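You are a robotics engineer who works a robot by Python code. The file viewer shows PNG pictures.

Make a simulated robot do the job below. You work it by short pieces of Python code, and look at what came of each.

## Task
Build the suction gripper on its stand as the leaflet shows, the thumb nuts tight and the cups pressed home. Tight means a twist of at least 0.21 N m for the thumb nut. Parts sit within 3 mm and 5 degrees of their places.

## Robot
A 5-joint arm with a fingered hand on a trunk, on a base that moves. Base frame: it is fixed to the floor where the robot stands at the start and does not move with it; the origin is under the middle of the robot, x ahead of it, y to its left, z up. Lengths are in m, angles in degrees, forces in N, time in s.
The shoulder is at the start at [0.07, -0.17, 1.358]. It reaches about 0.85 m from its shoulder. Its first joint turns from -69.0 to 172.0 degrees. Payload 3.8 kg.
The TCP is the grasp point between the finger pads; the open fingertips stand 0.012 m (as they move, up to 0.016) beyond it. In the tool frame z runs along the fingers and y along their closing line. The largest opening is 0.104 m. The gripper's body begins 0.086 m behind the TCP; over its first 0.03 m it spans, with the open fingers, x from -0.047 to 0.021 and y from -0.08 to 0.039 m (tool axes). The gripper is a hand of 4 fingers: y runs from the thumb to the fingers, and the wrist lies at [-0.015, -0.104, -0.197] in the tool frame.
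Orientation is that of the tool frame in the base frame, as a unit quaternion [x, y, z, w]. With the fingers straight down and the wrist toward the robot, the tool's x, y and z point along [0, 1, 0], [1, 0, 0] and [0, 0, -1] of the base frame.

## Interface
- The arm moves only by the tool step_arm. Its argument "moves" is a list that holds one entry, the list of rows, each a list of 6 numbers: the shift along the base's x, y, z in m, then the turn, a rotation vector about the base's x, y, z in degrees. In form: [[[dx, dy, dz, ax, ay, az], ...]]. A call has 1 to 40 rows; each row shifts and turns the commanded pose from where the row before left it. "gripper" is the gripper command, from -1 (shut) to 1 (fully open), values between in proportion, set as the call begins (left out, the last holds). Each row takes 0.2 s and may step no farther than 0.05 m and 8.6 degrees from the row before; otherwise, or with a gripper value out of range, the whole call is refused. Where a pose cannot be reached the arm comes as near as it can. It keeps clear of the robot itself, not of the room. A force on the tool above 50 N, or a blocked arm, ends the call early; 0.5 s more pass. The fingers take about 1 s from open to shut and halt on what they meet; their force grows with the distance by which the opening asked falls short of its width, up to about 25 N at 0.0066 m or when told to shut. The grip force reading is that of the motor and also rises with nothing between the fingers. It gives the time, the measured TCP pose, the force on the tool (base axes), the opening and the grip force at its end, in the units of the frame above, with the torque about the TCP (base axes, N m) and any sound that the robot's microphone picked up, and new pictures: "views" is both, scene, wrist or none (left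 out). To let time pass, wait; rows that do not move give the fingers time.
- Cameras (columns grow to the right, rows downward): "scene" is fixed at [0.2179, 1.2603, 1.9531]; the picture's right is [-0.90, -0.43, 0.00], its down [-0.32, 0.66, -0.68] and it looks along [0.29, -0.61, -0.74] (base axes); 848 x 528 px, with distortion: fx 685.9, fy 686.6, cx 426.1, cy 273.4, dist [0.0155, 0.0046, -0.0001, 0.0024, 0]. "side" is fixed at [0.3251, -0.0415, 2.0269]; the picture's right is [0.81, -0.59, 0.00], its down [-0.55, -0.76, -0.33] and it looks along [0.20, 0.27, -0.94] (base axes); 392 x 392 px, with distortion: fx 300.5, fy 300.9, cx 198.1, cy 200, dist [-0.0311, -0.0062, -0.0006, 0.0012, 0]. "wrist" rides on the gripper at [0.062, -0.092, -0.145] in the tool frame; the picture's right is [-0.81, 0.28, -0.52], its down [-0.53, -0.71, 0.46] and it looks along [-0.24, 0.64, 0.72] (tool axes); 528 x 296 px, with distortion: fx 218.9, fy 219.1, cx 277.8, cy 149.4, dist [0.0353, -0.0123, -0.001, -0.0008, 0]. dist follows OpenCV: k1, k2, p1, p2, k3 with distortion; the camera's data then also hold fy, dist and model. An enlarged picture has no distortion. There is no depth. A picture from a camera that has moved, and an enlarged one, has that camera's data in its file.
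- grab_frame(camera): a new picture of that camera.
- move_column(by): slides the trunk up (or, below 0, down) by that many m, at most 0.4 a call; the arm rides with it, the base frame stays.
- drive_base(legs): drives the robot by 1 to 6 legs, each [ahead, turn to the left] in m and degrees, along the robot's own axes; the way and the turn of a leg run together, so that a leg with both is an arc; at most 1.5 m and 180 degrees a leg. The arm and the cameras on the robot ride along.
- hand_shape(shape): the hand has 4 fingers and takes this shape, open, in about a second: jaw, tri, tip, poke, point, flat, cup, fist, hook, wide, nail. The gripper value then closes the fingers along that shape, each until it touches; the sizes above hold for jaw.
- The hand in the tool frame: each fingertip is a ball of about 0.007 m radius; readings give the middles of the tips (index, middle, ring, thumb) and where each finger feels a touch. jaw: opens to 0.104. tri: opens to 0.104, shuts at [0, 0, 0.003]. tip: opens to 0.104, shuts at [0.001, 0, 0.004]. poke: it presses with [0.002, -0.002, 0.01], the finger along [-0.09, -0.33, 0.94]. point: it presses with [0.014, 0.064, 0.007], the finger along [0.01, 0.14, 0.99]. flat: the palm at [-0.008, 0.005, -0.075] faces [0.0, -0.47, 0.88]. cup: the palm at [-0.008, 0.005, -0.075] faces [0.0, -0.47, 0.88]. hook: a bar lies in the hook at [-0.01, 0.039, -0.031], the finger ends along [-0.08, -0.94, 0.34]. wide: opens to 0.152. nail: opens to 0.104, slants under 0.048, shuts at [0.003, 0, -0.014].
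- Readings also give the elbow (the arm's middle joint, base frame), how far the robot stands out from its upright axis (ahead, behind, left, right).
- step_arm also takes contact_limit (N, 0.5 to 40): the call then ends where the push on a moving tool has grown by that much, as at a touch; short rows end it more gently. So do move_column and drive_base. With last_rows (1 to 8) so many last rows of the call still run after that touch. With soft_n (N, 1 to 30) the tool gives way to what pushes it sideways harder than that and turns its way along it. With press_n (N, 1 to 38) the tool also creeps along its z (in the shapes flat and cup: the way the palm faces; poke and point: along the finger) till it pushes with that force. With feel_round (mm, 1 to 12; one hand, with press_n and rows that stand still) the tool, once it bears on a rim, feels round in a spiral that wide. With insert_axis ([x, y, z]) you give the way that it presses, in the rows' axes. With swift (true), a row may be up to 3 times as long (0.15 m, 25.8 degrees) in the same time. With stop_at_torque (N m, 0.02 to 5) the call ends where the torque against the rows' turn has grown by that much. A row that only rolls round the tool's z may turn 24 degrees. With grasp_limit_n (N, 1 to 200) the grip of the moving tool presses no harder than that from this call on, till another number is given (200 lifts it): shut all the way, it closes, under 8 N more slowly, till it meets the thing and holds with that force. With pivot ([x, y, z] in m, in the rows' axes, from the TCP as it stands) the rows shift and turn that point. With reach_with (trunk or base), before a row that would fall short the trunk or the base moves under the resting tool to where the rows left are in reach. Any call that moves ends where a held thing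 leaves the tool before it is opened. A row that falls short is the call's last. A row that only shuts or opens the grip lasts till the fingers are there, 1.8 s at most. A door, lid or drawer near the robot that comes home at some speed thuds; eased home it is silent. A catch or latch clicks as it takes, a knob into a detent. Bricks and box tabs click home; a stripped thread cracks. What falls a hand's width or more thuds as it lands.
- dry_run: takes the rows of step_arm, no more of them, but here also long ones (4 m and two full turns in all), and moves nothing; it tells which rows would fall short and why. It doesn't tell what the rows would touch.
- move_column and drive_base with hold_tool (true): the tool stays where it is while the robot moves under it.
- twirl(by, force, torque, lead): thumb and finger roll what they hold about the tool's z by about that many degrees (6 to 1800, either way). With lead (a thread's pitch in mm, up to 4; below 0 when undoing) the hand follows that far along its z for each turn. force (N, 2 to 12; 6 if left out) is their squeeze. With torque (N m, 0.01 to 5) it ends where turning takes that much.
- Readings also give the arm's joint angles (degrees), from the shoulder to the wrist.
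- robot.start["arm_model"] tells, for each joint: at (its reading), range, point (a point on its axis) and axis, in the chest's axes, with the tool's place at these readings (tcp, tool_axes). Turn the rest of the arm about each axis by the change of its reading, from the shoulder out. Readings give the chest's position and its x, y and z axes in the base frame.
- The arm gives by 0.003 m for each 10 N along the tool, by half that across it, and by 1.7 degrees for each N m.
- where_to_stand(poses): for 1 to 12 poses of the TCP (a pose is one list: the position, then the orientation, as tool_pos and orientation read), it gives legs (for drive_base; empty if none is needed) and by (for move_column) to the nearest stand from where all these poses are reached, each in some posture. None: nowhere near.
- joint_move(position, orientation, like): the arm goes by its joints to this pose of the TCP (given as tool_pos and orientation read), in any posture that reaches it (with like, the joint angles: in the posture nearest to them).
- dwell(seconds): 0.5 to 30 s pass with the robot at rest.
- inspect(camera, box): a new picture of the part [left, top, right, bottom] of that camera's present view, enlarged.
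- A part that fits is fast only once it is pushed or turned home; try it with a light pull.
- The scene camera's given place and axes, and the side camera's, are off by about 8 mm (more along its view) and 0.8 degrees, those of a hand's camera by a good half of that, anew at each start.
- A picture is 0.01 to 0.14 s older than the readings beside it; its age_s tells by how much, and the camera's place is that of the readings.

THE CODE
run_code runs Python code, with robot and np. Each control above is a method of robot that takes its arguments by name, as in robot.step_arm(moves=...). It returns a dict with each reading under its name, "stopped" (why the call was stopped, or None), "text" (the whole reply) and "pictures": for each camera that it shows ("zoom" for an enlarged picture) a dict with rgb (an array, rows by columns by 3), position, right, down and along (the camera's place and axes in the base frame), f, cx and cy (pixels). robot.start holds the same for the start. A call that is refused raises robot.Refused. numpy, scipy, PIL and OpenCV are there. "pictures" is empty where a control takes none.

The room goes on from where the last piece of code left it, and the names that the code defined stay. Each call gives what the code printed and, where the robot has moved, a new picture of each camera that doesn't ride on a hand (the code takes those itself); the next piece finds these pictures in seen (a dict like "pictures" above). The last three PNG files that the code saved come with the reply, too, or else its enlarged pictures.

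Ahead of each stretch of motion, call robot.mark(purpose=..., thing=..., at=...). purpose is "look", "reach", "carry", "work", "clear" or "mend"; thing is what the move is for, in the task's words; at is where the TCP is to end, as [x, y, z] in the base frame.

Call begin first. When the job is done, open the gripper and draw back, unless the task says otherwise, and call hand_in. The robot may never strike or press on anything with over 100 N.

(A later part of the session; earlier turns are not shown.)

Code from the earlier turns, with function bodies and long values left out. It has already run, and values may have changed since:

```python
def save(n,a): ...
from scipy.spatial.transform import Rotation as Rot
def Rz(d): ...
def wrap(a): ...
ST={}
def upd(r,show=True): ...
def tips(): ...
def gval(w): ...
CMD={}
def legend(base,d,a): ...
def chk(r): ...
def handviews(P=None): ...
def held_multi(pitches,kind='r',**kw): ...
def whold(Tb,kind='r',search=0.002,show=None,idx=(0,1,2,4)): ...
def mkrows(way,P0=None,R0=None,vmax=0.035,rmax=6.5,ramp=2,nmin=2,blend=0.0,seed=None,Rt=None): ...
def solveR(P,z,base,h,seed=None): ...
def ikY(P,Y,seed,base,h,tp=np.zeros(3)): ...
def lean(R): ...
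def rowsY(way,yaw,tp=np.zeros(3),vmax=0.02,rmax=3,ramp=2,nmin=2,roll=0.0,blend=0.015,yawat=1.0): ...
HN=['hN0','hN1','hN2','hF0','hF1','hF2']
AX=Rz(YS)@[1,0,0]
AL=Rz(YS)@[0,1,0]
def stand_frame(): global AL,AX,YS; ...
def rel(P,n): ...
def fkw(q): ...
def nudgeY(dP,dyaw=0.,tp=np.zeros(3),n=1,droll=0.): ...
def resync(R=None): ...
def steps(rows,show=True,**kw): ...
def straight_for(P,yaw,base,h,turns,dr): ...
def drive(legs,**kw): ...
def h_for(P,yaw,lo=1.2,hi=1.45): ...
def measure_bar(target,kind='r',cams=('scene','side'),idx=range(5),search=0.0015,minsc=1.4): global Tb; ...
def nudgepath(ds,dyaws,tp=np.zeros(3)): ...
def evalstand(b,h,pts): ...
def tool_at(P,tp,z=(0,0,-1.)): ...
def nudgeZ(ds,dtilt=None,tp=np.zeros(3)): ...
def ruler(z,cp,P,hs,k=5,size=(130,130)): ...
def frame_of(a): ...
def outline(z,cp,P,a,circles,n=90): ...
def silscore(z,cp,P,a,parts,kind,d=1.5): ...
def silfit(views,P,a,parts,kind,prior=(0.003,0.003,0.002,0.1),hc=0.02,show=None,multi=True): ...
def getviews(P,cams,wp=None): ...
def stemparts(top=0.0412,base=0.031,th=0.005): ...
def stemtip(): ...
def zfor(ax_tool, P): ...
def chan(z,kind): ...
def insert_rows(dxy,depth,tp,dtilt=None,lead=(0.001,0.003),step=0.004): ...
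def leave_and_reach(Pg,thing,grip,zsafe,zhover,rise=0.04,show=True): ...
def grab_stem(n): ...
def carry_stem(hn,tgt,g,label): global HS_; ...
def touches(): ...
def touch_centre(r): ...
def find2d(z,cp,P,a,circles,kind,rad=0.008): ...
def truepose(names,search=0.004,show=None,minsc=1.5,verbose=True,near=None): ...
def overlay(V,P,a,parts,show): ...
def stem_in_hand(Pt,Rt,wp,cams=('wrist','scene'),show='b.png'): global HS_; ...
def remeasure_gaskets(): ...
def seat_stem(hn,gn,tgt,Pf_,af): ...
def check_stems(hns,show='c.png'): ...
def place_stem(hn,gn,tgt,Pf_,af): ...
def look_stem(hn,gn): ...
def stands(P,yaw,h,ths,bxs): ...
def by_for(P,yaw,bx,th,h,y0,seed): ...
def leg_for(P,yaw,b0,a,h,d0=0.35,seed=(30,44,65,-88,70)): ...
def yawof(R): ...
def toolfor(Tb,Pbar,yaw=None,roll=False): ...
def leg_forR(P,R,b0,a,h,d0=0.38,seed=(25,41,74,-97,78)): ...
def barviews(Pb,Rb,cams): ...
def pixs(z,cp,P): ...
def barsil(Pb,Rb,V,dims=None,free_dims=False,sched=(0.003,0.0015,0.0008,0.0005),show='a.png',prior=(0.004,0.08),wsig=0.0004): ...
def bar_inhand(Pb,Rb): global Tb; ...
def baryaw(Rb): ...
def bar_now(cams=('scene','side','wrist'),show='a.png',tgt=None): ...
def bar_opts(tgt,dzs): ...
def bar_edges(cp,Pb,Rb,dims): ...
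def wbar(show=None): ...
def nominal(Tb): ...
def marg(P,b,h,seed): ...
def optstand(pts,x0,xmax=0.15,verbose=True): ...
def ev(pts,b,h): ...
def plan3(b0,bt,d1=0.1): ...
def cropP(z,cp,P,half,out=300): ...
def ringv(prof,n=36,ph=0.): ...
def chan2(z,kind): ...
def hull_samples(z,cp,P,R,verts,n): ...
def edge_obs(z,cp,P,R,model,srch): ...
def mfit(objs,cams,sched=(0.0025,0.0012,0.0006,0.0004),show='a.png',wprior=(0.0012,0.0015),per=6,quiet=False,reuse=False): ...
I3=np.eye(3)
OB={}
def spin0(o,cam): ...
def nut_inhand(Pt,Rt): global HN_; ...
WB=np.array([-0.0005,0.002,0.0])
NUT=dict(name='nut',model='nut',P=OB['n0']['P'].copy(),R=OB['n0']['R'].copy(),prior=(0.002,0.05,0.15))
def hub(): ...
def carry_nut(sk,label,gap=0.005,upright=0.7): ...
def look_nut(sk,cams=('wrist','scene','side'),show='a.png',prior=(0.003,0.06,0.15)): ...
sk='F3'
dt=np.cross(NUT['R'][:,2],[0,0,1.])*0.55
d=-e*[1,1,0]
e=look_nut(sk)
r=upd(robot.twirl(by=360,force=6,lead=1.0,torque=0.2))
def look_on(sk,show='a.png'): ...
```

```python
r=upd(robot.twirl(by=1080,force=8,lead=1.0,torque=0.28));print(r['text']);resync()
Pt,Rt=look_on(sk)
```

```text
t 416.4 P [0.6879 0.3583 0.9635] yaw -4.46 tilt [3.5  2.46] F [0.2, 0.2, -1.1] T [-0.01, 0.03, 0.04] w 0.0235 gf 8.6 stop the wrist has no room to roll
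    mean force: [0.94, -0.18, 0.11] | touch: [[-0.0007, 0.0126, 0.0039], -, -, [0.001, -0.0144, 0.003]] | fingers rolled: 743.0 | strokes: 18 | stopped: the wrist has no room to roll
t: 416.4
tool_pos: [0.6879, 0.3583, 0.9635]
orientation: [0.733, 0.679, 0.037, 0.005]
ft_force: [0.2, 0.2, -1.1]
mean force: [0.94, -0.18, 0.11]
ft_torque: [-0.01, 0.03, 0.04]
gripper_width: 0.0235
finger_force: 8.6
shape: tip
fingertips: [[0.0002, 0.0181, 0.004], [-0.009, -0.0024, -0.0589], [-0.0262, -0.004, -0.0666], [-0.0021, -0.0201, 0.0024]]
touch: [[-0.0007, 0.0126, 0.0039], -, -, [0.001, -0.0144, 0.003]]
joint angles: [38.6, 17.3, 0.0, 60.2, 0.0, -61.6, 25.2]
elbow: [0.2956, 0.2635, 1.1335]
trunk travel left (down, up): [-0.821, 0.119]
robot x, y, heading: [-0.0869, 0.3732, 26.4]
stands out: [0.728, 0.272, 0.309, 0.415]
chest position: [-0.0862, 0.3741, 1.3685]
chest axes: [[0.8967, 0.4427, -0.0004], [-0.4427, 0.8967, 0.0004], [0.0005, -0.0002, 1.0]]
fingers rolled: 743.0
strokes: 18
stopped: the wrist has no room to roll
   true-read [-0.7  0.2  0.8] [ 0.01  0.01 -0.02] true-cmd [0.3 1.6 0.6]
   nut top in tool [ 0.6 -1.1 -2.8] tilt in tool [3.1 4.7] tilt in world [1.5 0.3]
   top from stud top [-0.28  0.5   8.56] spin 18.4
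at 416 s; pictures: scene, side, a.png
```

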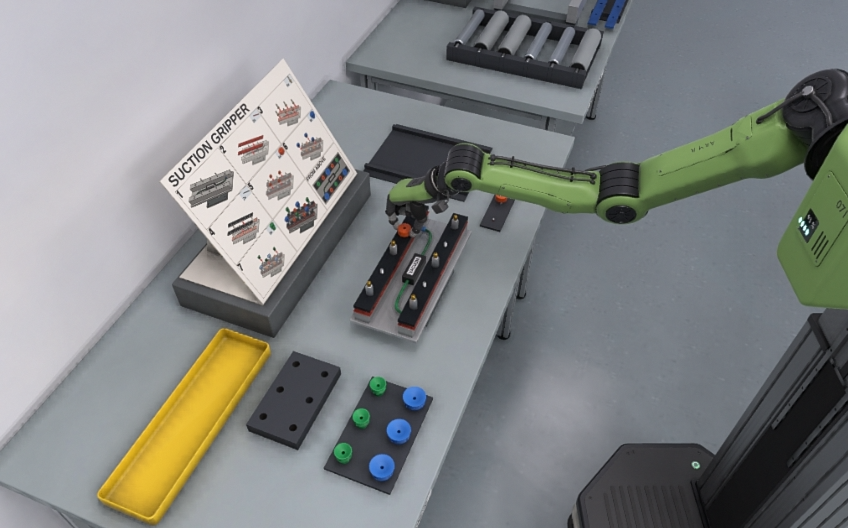

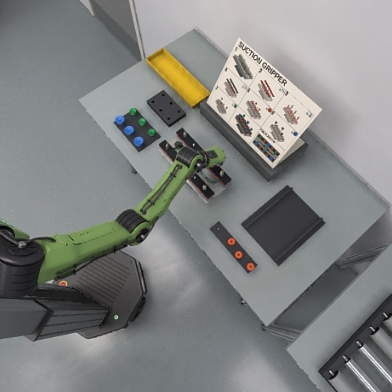

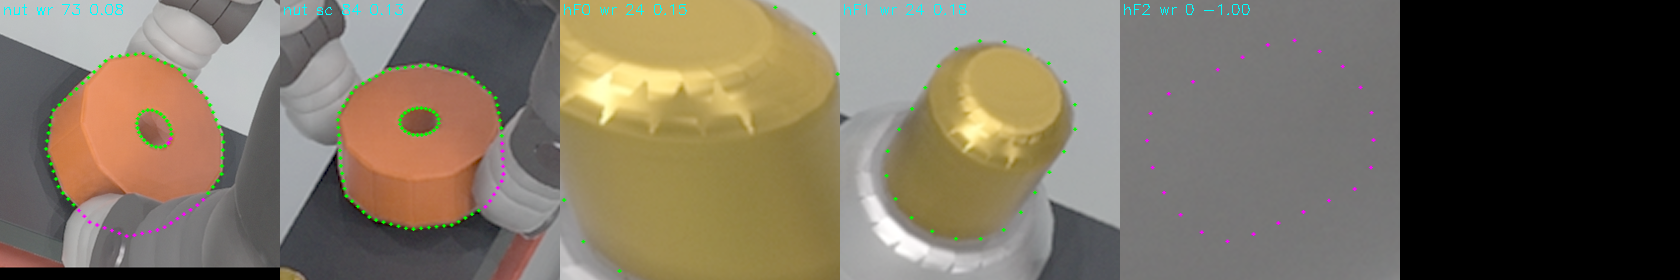

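```python
r=upd(robot.twirl(by=120,force=12,lead=1.0,torque=0.24));print(r['text']);resync()
Pt,Rt=look_on(sk)
am=robot.start['arm_model'];print(am)
```

```text
t 427.5 P [0.6864 0.3568 0.964 ] yaw -4.46 tilt [3.5  2.46] F [1.7, 0.0, 0.2] T [0.03, 0.03, 0.02] w 0.0235 gf 9.1 stop the wrist has no room to roll
    mean force: [1.4, 0.0, 0.16] | touch: [[-0.0008, 0.0144, 0.0042], -, -, [0.0021, -0.0133, 0.0027]] | fingers rolled: 50.0 | strokes: 2 | stopped: the wrist has no room to roll
t: 427.5
tool_pos: [0.6864, 0.3568, 0.964]
orientation: [0.733, 0.679, 0.037, 0.005]
ft_force: [1.7, 0.0, 0.2]
mean force: [1.4, 0.0, 0.16]
ft_torque: [0.03, 0.03, 0.02]
gripper_width: 0.0235
finger_force: 9.1
shape: tip
fingertips: [[0.0013, 0.0177, 0.0036], [-0.0085, -0.0029, -0.0582], [-0.026, -0.005, -0.0654], [-0.0005, -0.0191, 0.003]]
touch: [[-0.0008, 0.0144, 0.0042], -, -, [0.0021, -0.0133, 0.0027]]
joint angles: [38.4, 17.3, 0.0, 60.5, 0.0, -61.8, 25.3]
elbow: [0.2983, 0.2637, 1.1332]
trunk travel left (down, up): [-0.821, 0.119]
robot x, y, heading: [-0.0869, 0.3732, 26.4]
stands out: [0.728, 0.272, 0.309, 0.415]
chest position: [-0.0864, 0.3742, 1.3685]
chest axes: [[0.8967, 0.4427, -0.0002], [-0.4427, 0.8967, 0.0003], [0.0003, -0.0001, 1.0]]
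fingers rolled: 50.0
strokes: 2
stopped: the wrist has no room to roll
   true-read [-0.3  1.8  0.5] [ 0.05  0.01 -0.05] true-cmd [-0.4  2.2  0.6]
   nut top in tool [ 0.5  0.  -2.4] tilt in tool [3.3 5.1] tilt in world [1.9 0.4]
   top from stud top [-0.21  0.41  8.49] spin 16.1
{'at': [-52.99, 135.5, 0.0, 114.18, 0.0, -24.17, 135.5], 'range': [[-66.0, 170.0], [-23.0, 147.0], [0.0, 0.0], [2.0, 144.0], [0.0, 0.0], [-115.0, 115.0], [-172.0, 172.0]], 'point': [[0.0699, -0.1001, 0.0001], [0.0699, -0.1693, 0.0001], [0.1279, -0.2407, 0.0439], [0.2811, -0.4072, 0.1223], [0.3325, -0.4002, 0.0422], [0.3934, -0.3449, -0.1322], [0.4265, -0.3449, -0.1761]], 'axis': [[0.0, -1.0, 0.0002], [-0.602, 0.0002, 0.7985], [0.0, 0.0, 0.0], [0.5597, 0.7133, 0.4218], [0.0, 0.0, 0.0], [0.5597, 0.7133, 0.4218], [0.6019, 0.0, -0.7986]], 'slides': [False, False, False, False, False, False, False], 'tcp': [0.4979, -0.3299, -0.3294], 'tool_axes': [[-0.0001, 1.0, -0.0001], [1.0, 0.0001, 0.0001], [0.0001, -0.0001, -1.0]]}
at 428 s; pictures: scene, side, a.png
```

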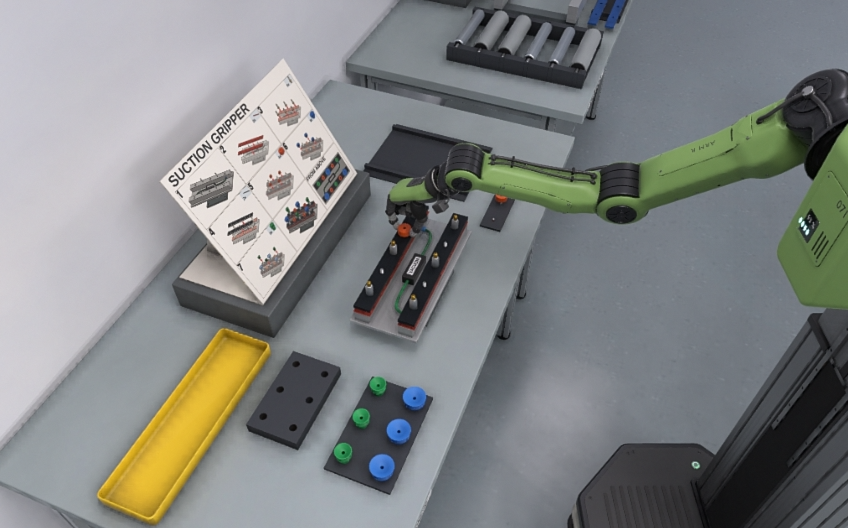

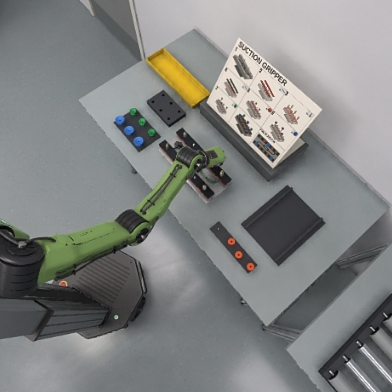

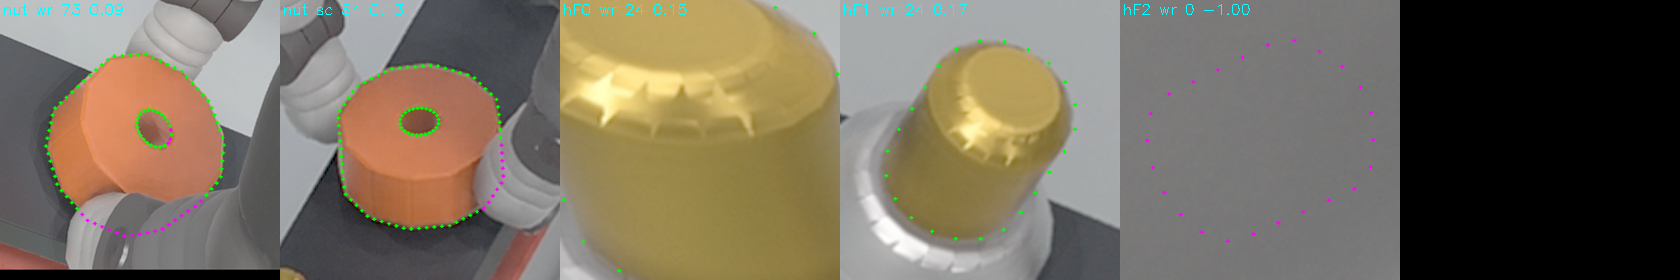

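```python
def nutaxis_torque(sk):
    T=np.array(ST['ft_torque']);F=np.array(ST['ft_force']);r=ST['P']+WB-OB[sk]['P']
    return T[2]+np.cross(r,F)[2]
WB=np.array([-0.0005,0.0012,0.0005])
chk(steps([[0]*6],gripper=-1,grasp_limit_n=200))
tp=np.array([HN_[0][0],HN_[0][1],0.0035])
ys=[-2.0*(i+1) for i in range(6)]
r=steps(nudgepath([np.zeros(3)]*len(ys),ys,tp),stop_at_torque=0.25);print(ST['fingertips'],'Tz',nutaxis_torque(sk))
Pt,Rt=look_on(sk);save('b.png',handviews())
```

```text
t 428.2 P [0.6862 0.3569 0.9639] yaw -4.46 tilt [3.5  2.46] F [1.9, 0.5, 0.3] T [0.0, -0.02, 0.08] w 0.0214 gf 25.1 stop None
    mean force: [0.61, 0.32, 0.22] | touch: [[0.0005, 0.0147, 0.0043], -, -, [-0.0002, -0.0131, 0.0024]] | joints allow a turn about the tool's z of: [0.0, 0.0]
    lean 12.5
t 429.6 P [0.6864 0.3558 0.9643] yaw -16.40 tilt [ 6.65 10.85] F [1.1, -2.7, 1.2] T [0.01, 0.02, 0.03] w 0.02 gf 25.3 stop None
    touch: [[0.0027, 0.014, 0.0028], -, -, [-0.0007, -0.0128, 0.0027]] | joints allow a turn about the tool's z of: [0.0, 0.0]
[[0.0008, 0.0171, 0.0044], [-0.0085, -0.0029, -0.0582], [-0.0255, -0.0035, -0.0655], [-0.0019, -0.017, 0.0019]] Tz 0.03269050435643395
   true-read [0.1 1.4 0.1] [ 0.02  0.01 -0.03] true-cmd [0.3 1.4 0.7]
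   nut top in tool [ 2.1 -0.8 -2.1] tilt in tool [13.6  4.9] tilt in world [1.9 0.9]
   top from stud top [-0.2   0.45  8.45] spin 16.8
at 430 s; pictures: scene, side, a.png, b.png
```

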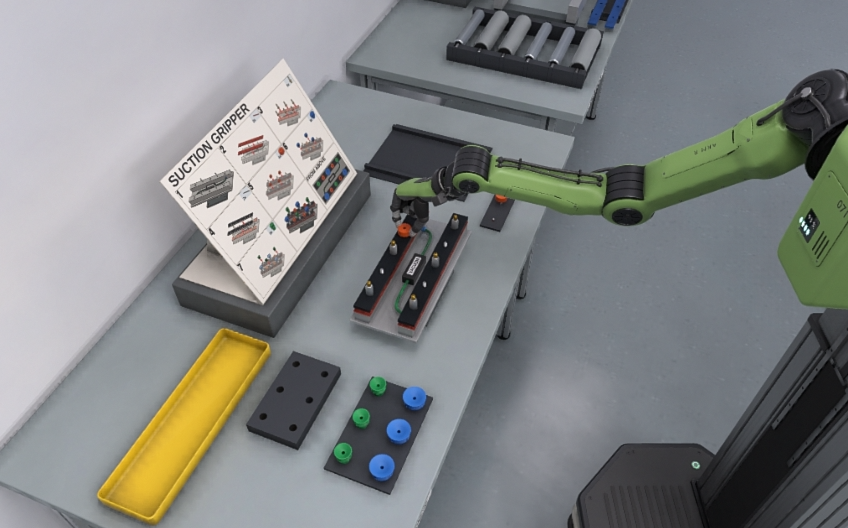

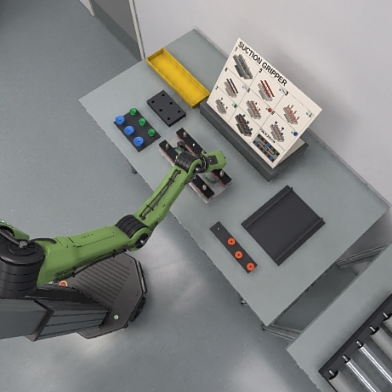

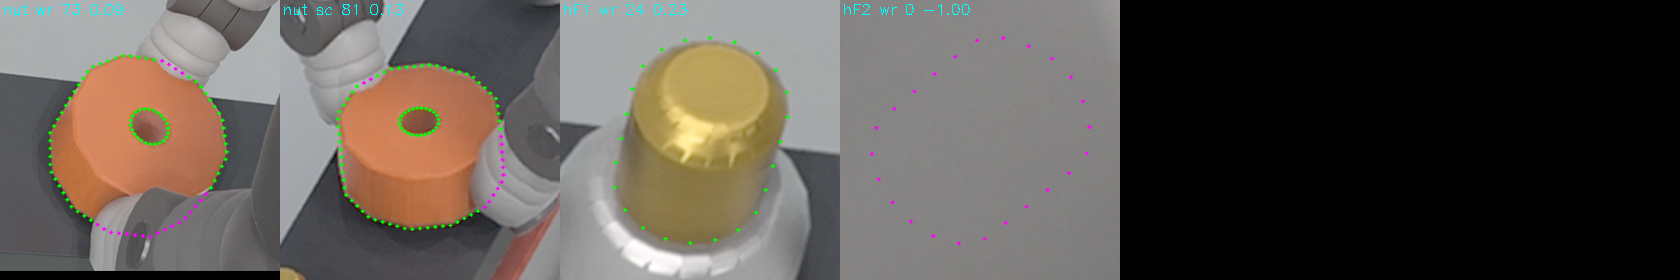

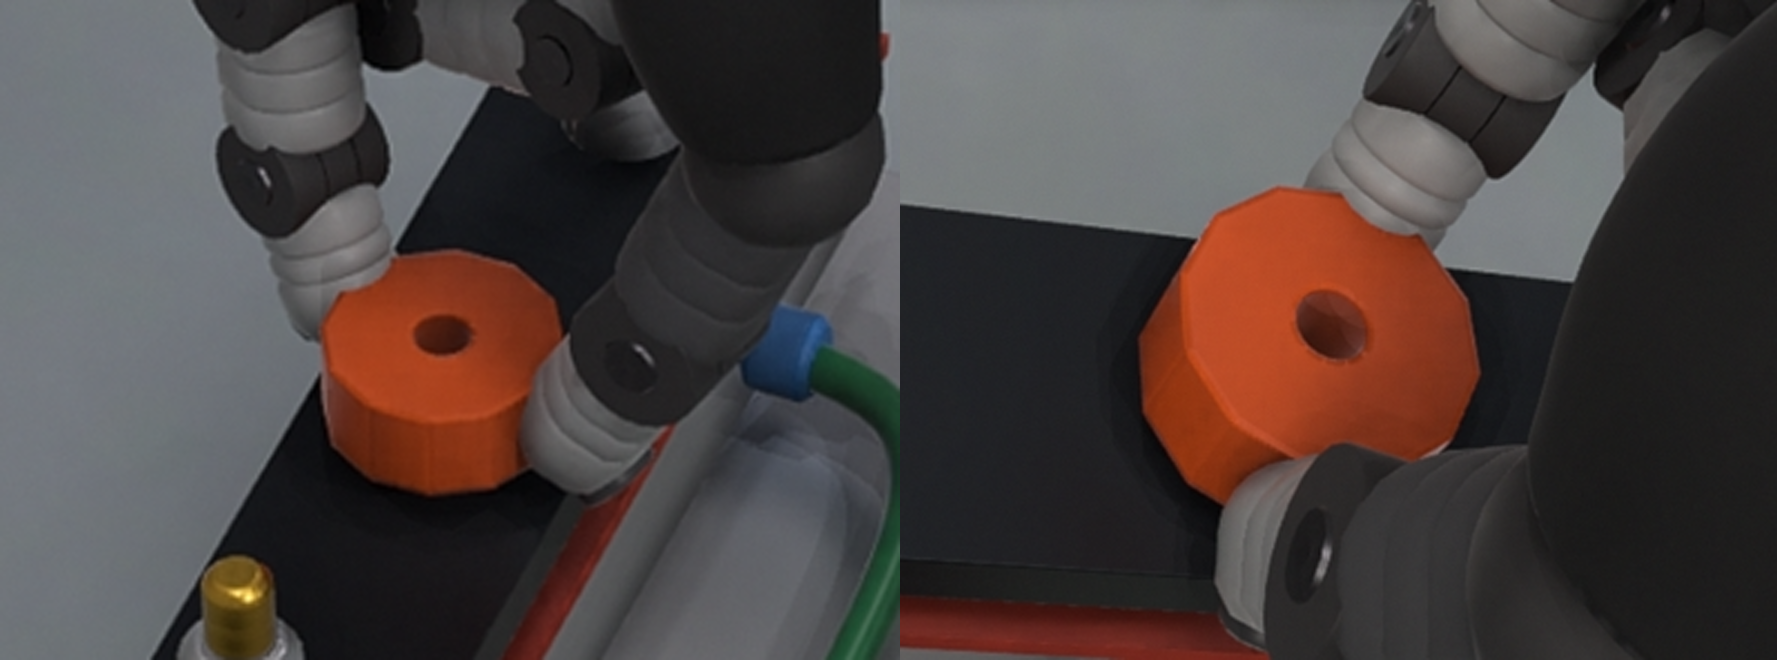

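```python
tp=np.array([0.001,-0.0003,0.0035])
ys=[-3.0*(i+1) for i in range(5)]
r=steps(nudgepath([np.zeros(3)]*len(ys),ys,tp),stop_at_torque=0.2);print(ST['fingertips'],'Tz',nutaxis_torque(sk))
Pt,Rt=look_on(sk);save('b.png',handviews())
```

```text
lean 31.2
t 431.1 P [0.6831 0.3535 0.9634] yaw -31.25 tilt [17.63 23.84] F [-1.6, -5.3, 1.6] T [0.0, 0.06, 0.21] w 0.0194 gf 25.3 stop None
    touch: [[0.0012, 0.0141, 0.0035], -, -, [-0.0023, -0.0121, 0.0024]] | joints allow a turn about the tool's z of: [0.0, 0.0]
[[0.0006, 0.0178, 0.0034], [-0.0085, -0.0029, -0.0582], [-0.0255, -0.0035, -0.0655], [-0.0055, -0.0145, 0.0009]] Tz 0.22322976967009223
   true-read [-0.4  2.5 -0.4] [-0.    0.05  0.03] true-cmd [-2.7  0.9  0. ]
   nut top in tool [ 5.6  1.5 -1.2] tilt in tool [30.7  3.9] tilt in world [1.5 0.9]
   top from stud top [-0.22  0.37  8.59] spin 17.1
at 431 s; pictures: scene, side, a.png, b.png
```

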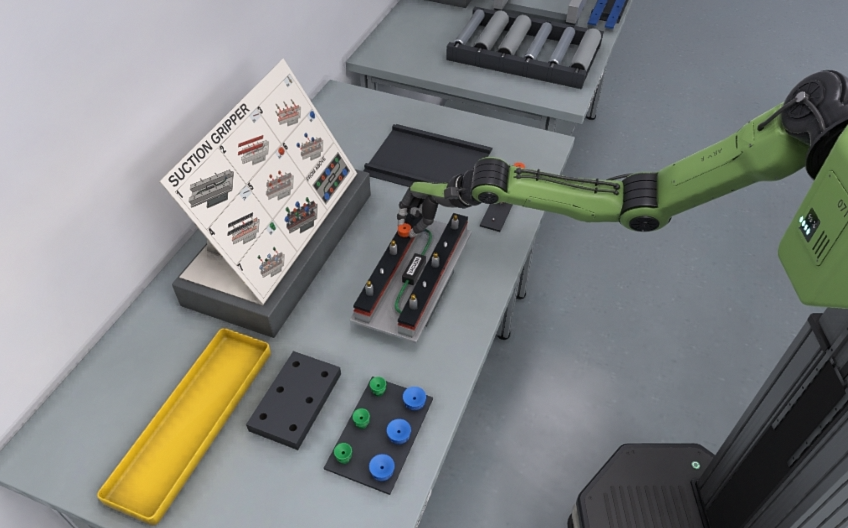

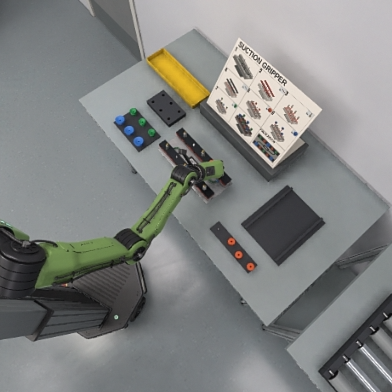

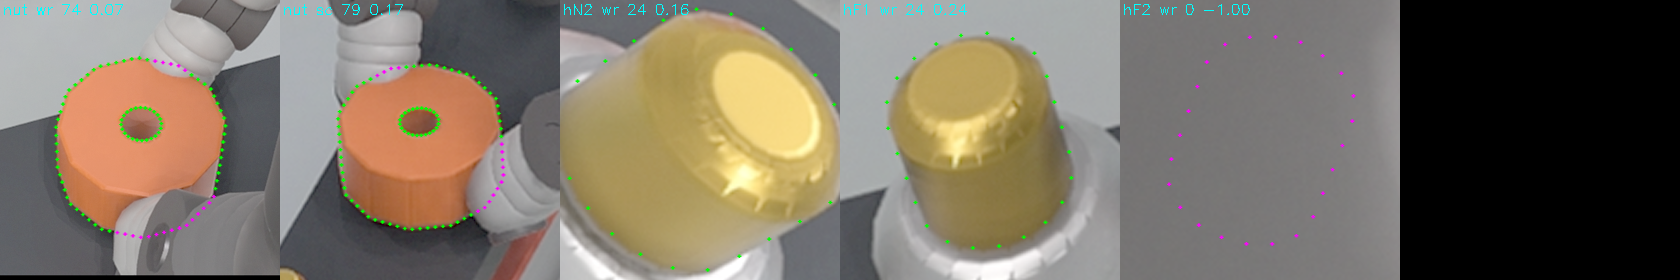

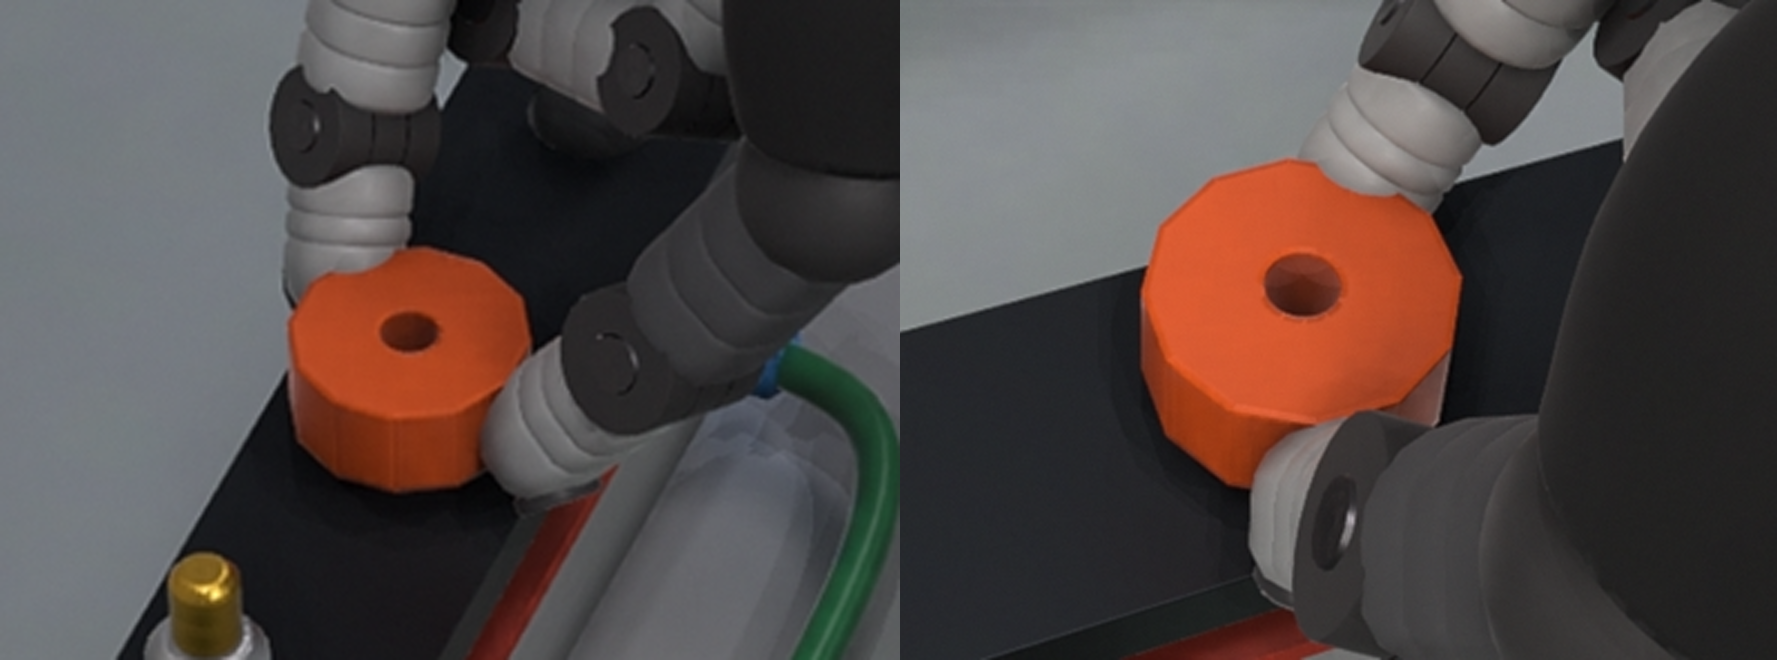

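```python
def twist_rows(dyaws,drolls,tp,ds=None,q=None):
    q=ST['q'] if q is None else q;Pp,Rp=fkw(q);P0=Pp+Rp@tp;y0=yawof(Rp);r0=np.degrees(np.arcsin(Rp[2,1]));rows=[];info=[]
    for i,(dy,dr) in enumerate(zip(dyaws,drolls)):
        Y=Rz(y0+dy)@[np.cos(np.radians(r0+dr)),0,np.sin(np.radians(r0+dr))]
        q,Pt,R,m=ikY(P0+(0 if ds is None else np.array(ds[i])),Y,q,ST['base'],ST['h'],tp);assert m>0.5
        rows.append(np.r_[Pt-Pp,np.degrees(Rot.from_matrix(R@Rp.T).as_rotvec())]);Pp=Pt;Rp=R;info.append(round(float(lean(R)),1))
    print('    roll0 %.1f lean'%r0,info);return rows
tp=np.array([0.002,0.0,0.0035])
for dy,dr in((-5,0),(-5,-3),(-7,-4)):print(dy,dr,np.round(twist_rows([dy],[dr],tp)[0]*[1e3,1e3,1e3,1,1,1],1))
r=steps(twist_rows([-2,-4,-6],[-1.2,-2.4,-3.5],tp));print(ST['fingertips'],'Tz',nutaxis_torque(sk))
Pt,Rt=look_on(sk);save('b.png',handviews())
```

```text
roll0 3.3 lean [46.4]
-5 0 [-0.4 -0.2 -1.  12.9 -8.6 -4.1]
    roll0 3.3 lean [36.3]
-5 -3 [-0.3 -0.  -0.3  6.1 -0.5 -4.8]
    roll0 3.3 lean [40.0]
-7 -4 [-0.4 -0.  -0.6  9.7 -1.9 -6.8]
    roll0 3.3 lean [32.8, 35.0, 38.0]
t 432.1 P [0.6807 0.3539 0.9619] yaw -37.18 tilt [21.25 28.3 ] F [-4.0, -7.7, 1.8] T [-0.07, -0.01, 0.18] w 0.0195 gf 25.0 stop None
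    touch: [[0.0025, 0.0132, 0.0037], -, -, [-0.0011, -0.012, 0.003]] | joints allow a turn about the tool's z of: [0.0, 0.0]
[[0.002, 0.017, 0.0041], [-0.0085, -0.0029, -0.0582], [-0.0255, -0.0035, -0.0655], [-0.0027, -0.0151, 0.0015]] Tz 0.21283455988744338
   true-read [-1.2  2.8  0.5] [ 0.02  0.   -0.03] true-cmd [-5.6  1.5 -0.1]
   nut top in tool [7.3 3.9 0. ] tilt in tool [35.8  0.6] tilt in world [ 1.  -0.1]
   top from stud top [-0.18  0.37  8.44] spin 13.8
at 432 s; pictures: scene, side, a.png, b.png
```

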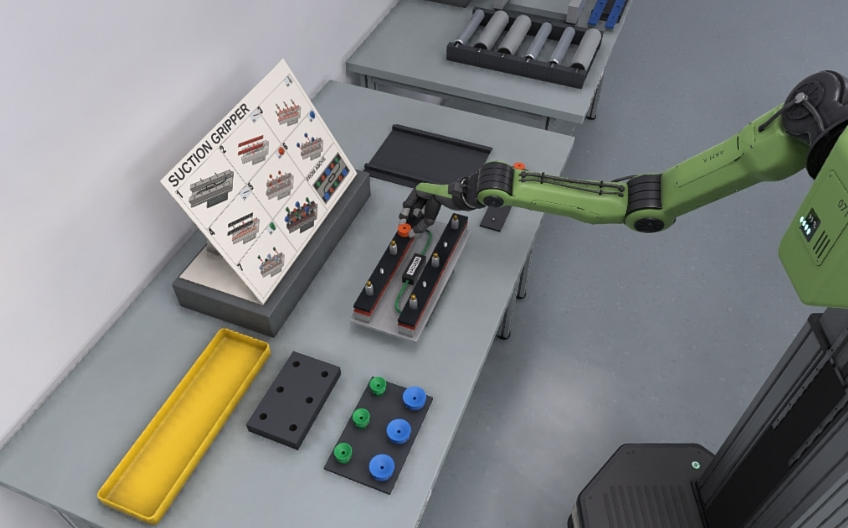

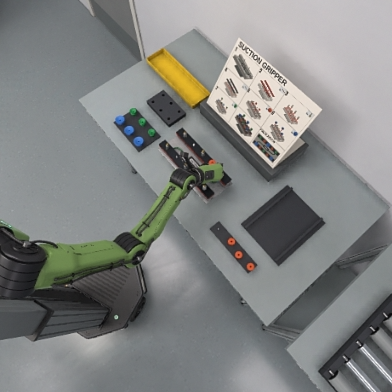

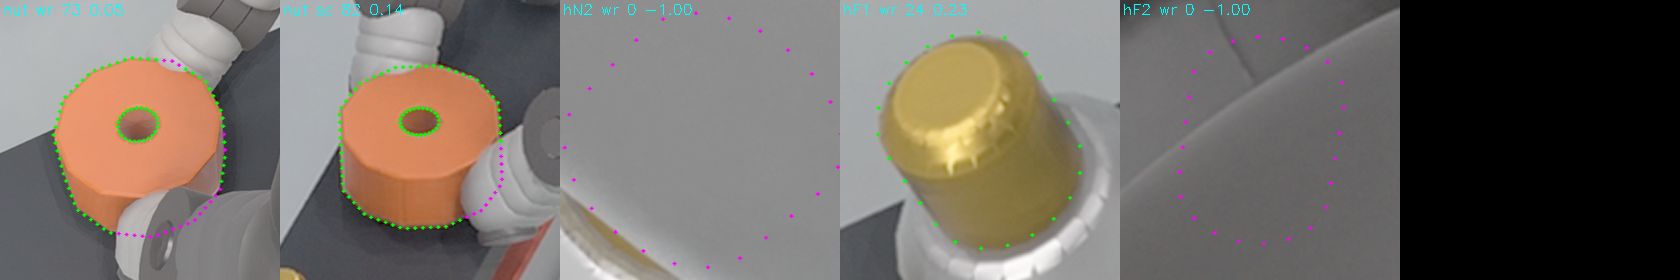

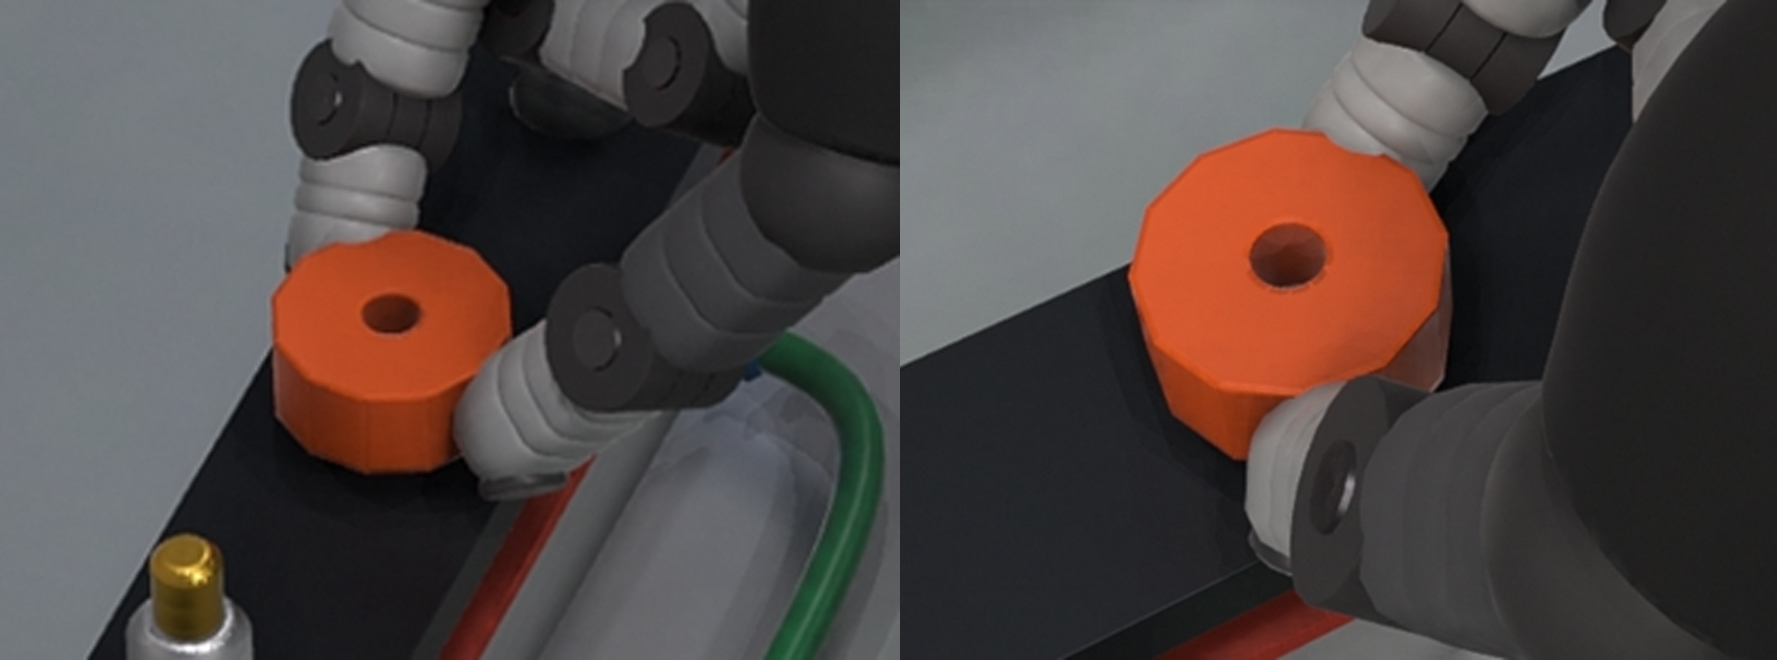

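```python
def twist_to(Pc,yaw1,roll1,tp,rmax=7.0,ramp=1,verbose=True):
    """absolute rows: the tool point tp goes to Pc while the pinch line turns to yaw1; the lean follows from the arm"""
    R0=CMD['R'];P0=CMD['P']+R0@tp;y0=yawof(R0);r0=np.degrees(np.arcsin(R0[2,1]))
    def at(u,q):
        r=np.radians(r0+(roll1-r0)*u);return ikY(P0+(np.array(Pc)-P0)*min(1,u*2.5),Rz(y0+wrap(yaw1-y0)*u)@[np.cos(r),0,np.sin(r)],q,ST['base'],ST['h'],tp)
    us=np.linspace(0,1,25);q=ST['q'];S=[]
    for u in us:q,P,R,m=at(u,q);assert m>2,(u,m);S.append((q,R,m))
    c=np.r_[0,np.cumsum([np.degrees(Rot.from_matrix(b[1]@a[1].T).magnitude())+1e-6 for a,b in zip(S[:-1],S[1:])])]
    for n in range(1,41):
        i=np.arange(n);wt=np.minimum(1,np.minimum((i+1)/(ramp+0.5),(n-i)/(ramp+.5)))
        if wt.sum()*rmax>=c[-1]:break
    rows=[];Pp=CMD['P'];Rp=R0
    for s in np.cumsum(wt)/wt.sum()*c[-1]:
        u=np.interp(s,c,us);q,P,R,m=at(u,S[int(round(u*24))][0]);rows.append(np.r_[P-Pp,np.degrees(Rot.from_matrix(R@Rp.T).as_rotvec())]);Pp=P;Rp=R
    if verbose:print('    rows',n,'end lean %.1f'%lean(R),'margin %.0f'%min(k[2] for k in S))
    twist_to.q=q
    return rows
TPP=np.array([0.0003,-0.0003,0.0035]);CB=np.array([-0.0003,0.0013,0.0007])
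Pc=np.r_[OB[sk]['P'][:2],NUT['P'][2]-0.0058]
for y in (20,24,28):twist_to(Pc-CB,y,-2,TPP)
chk(steps([[0]*6]+twist_to(Pc-CB,25,-2,TPP),gripper=gval(0.038)))
Pt,Rt=look_on(sk);print('pinch from centre',((Pt+Rt@TPP-Pc)*1e3).round(1));save('b.png',handviews())
```

```text
rows 13 end lean -14.6 margin 38
    rows 13 end lean -17.4 margin 38
    rows 14 end lean -20.2 margin 38
    rows 14 end lean -18.1 margin 38
t 436.7 P [0.6867 0.3595 0.9645] yaw 25.18 tilt [  5.98 -17.01] F [0.2, -0.1, -0.3] T [0.02, 0.0, 0.02] w 0.0383 gf 0.0 stop None
    joints allow a turn about the tool's z of: [0.0, 0.0]
   true-read [-0.4  1.3  0.6] [-0.    0.03 -0.02] true-cmd [-0.3  2.6  1.3]
   nut top in tool [-2.1 -1.1 -1.3] tilt in tool [-18.6  -0.4] tilt in world [1.7 0.1]
   top from stud top [-0.23  0.39  8.54] spin 12.6
pinch from centre [-0.   1.3  0.6]
at 437 s; pictures: scene, side, a.png, b.png
```

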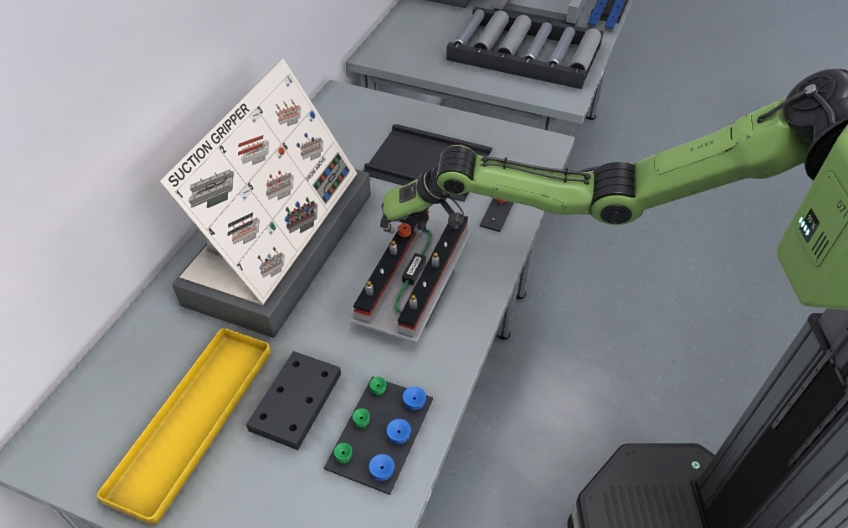

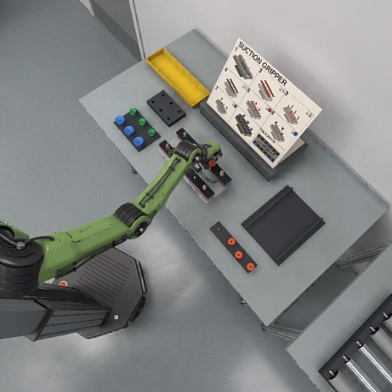

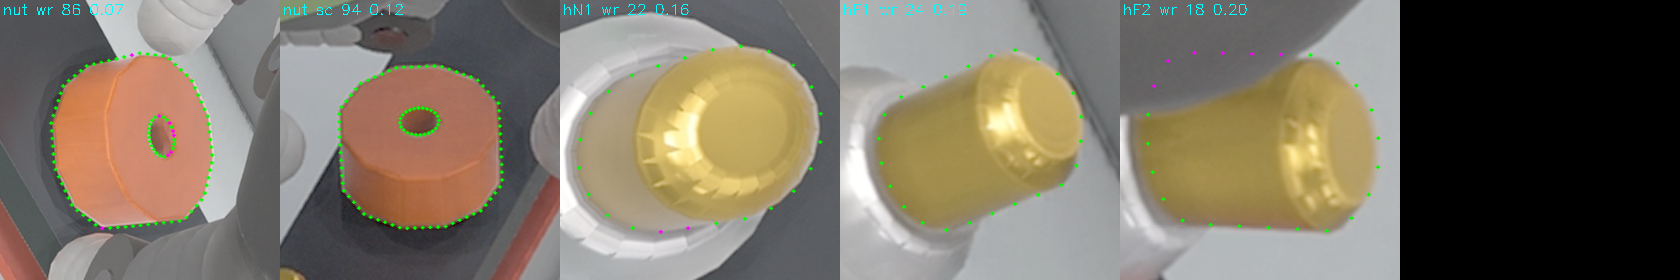

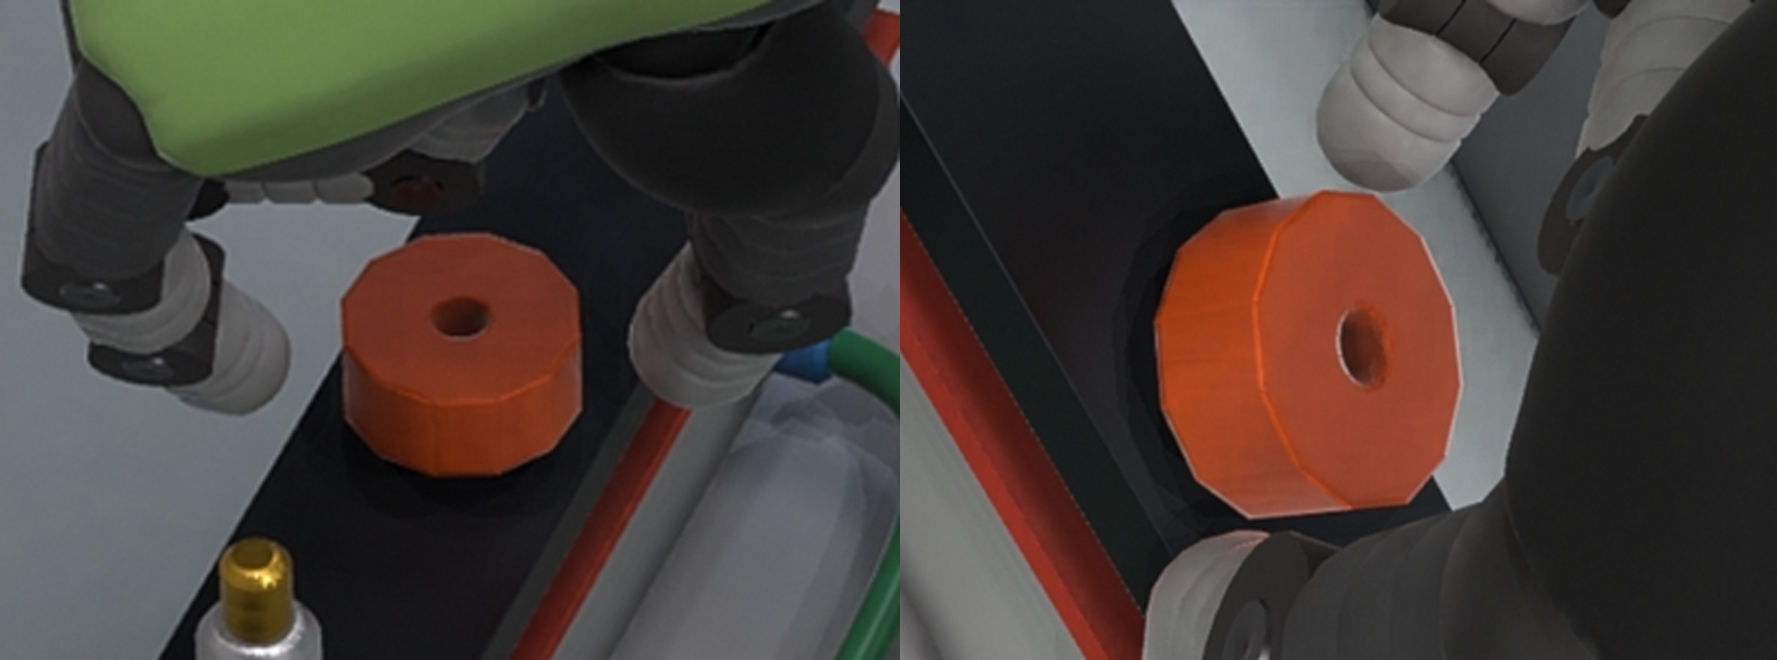

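```python
def spin():return np.degrees(np.arctan2(NUT['R'][1,0],NUT['R'][0,0]))%30
def twist_report(sk,show='a.png'):
    Pt,Rt=look_on(sk,show);T=np.array(ST['ft_torque']);F=np.array(ST['ft_force']);Tz=T[2]+np.cross(Pt-OB[sk]['P'],F)[2]
    off=Pt+Rt@TPP-np.r_[NUT['P'][:2],NUT['P'][2]-0.0058]
    print('   >>> twist %.3f spin %.1f pinch off (tool)'%(Tz,spin()),((off@Rt)*1e3).round(1),'tips',ST['fingertips'][0],ST['fingertips'][3]);return Tz,off
chk(steps([[0]*6],gripper=-1))
Pc0=CMD['P']+CMD['R']@TPP
r=steps(twist_to(Pc0,-5,-2,TPP,rmax=5),stop_at_torque=0.3)
Tz,off=twist_report(sk)
```

```text
t 438.2 P [0.6873 0.3582 0.9634] yaw 24.93 tilt [  5.91 -16.88] F [-0.4, 1.5, -0.3] T [0.05, -0.04, 0.01] w 0.0217 gf 14.0 stop None
    mean force: [0.19, 0.55, 0.08] | touch: [[-0.0005, 0.0136, 0.0037], -, -, [-0.0008, -0.0133, 0.0026]] | joints allow a turn about the tool's z of: [0.0, 0.0]
    rows 8 end lean 1.1 margin 38
t 440.3 P [0.6889 0.3602 0.9637] yaw -4.76 tilt [-1.97  1.3 ] F [2.3, 2.5, -0.3] T [0.03, -0.06, 0.18] w 0.0191 gf 25.2 stop None
    touch: [[0.0019, 0.0124, 0.0037], -, -, [-0.0037, -0.0129, 0.0025]] | joints allow a turn about the tool's z of: [0.0, 0.0]
   true-read [-0.2  0.8 -0.3] [-0.01 -0.    0.02] true-cmd [ 1.7  4.1 -0.5]
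   nut top in tool [-2.3 -2.6 -3.3] tilt in tool [ 1.  -1.5] tilt in world [ 0.6 -0.1]
   top from stud top [-0.22  0.28  8.29] spin 11.3
   >>> twist 0.181 spin 11.3 pinch off (tool) [2.7 2.1 1.1] tips [0.0019, 0.0159, 0.0045] [-0.0049, -0.0183, 0.0016]
at 440 s; pictures: scene, side, a.png
```

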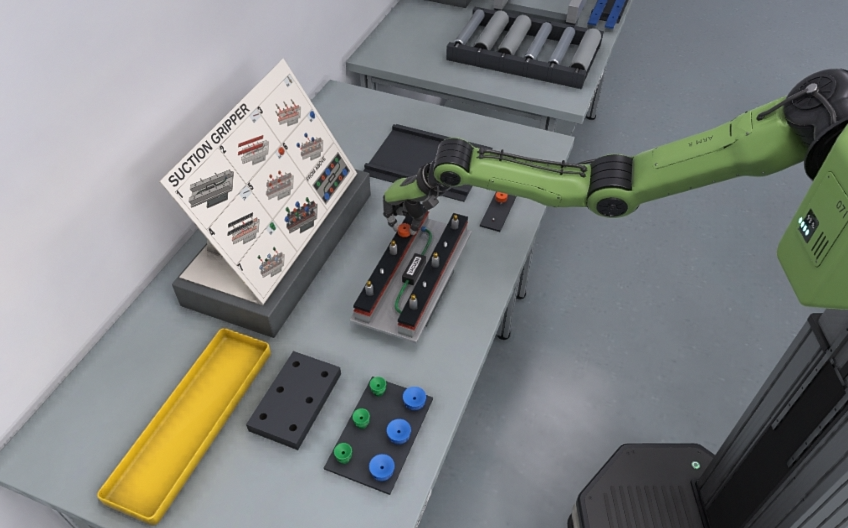

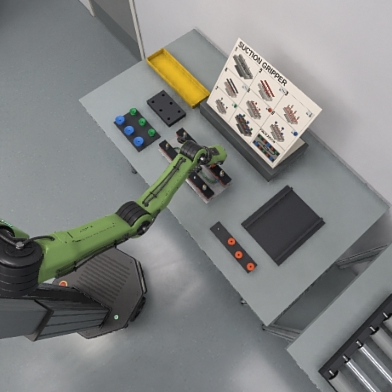

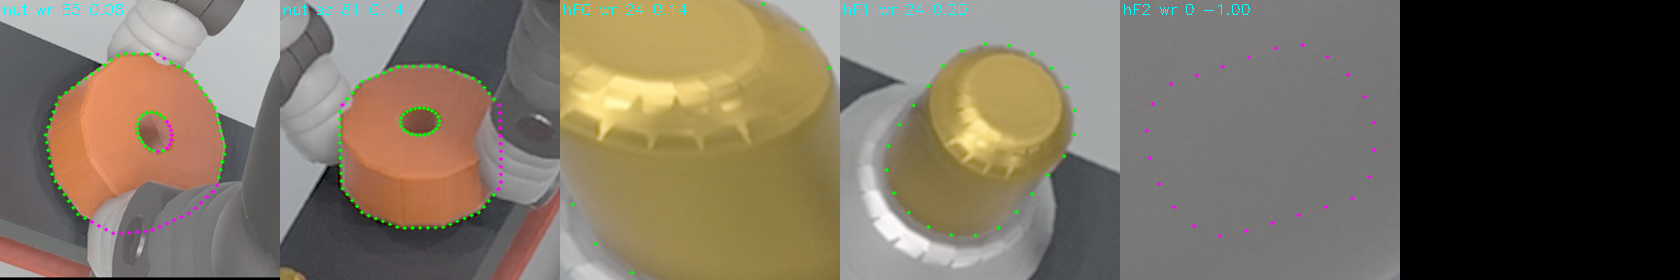

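```python
Pc0=CMD['P']+CMD['R']@TPP-off*[0.4,0.4,0]
r=steps(twist_to(Pc0,-22,-2,TPP,rmax=5),stop_at_torque=0.2)
Tz,off=twist_report(sk);save('b.png',handviews())
```

```text
rows 5 end lean 13.0 margin 40
t 441.7 P [0.6863 0.3563 0.9632] yaw -21.68 tilt [ 2.89 12.81] F [3.6, 0.4, -0.2] T [-0.05, -0.07, 0.24] w 0.0193 gf 25.1 stop None
    touch: [[0.001, 0.0132, 0.0038], -, -, [0.0005, -0.0132, 0.002]] | joints allow a turn about the tool's z of: [0.0, 0.0]
   true-read [0.3 2.2 0.5] [ 0.    0.01 -0.02] true-cmd [ 1.   3.5 -0. ]
   nut top in tool [ 0.8 -0.7 -3. ] tilt in tool [13.3 -1.5] tilt in world [0.7 0.1]
   top from stud top [-0.18  0.34  8.34] spin 26.9
   >>> twist 0.240 spin 26.9 pinch off (tool) [0.8 0.2 0.8] tips [0.0019, 0.0159, 0.0045] [-0.0005, -0.018, 0.0016]
at 442 s; pictures: scene, side, a.png, b.png
```

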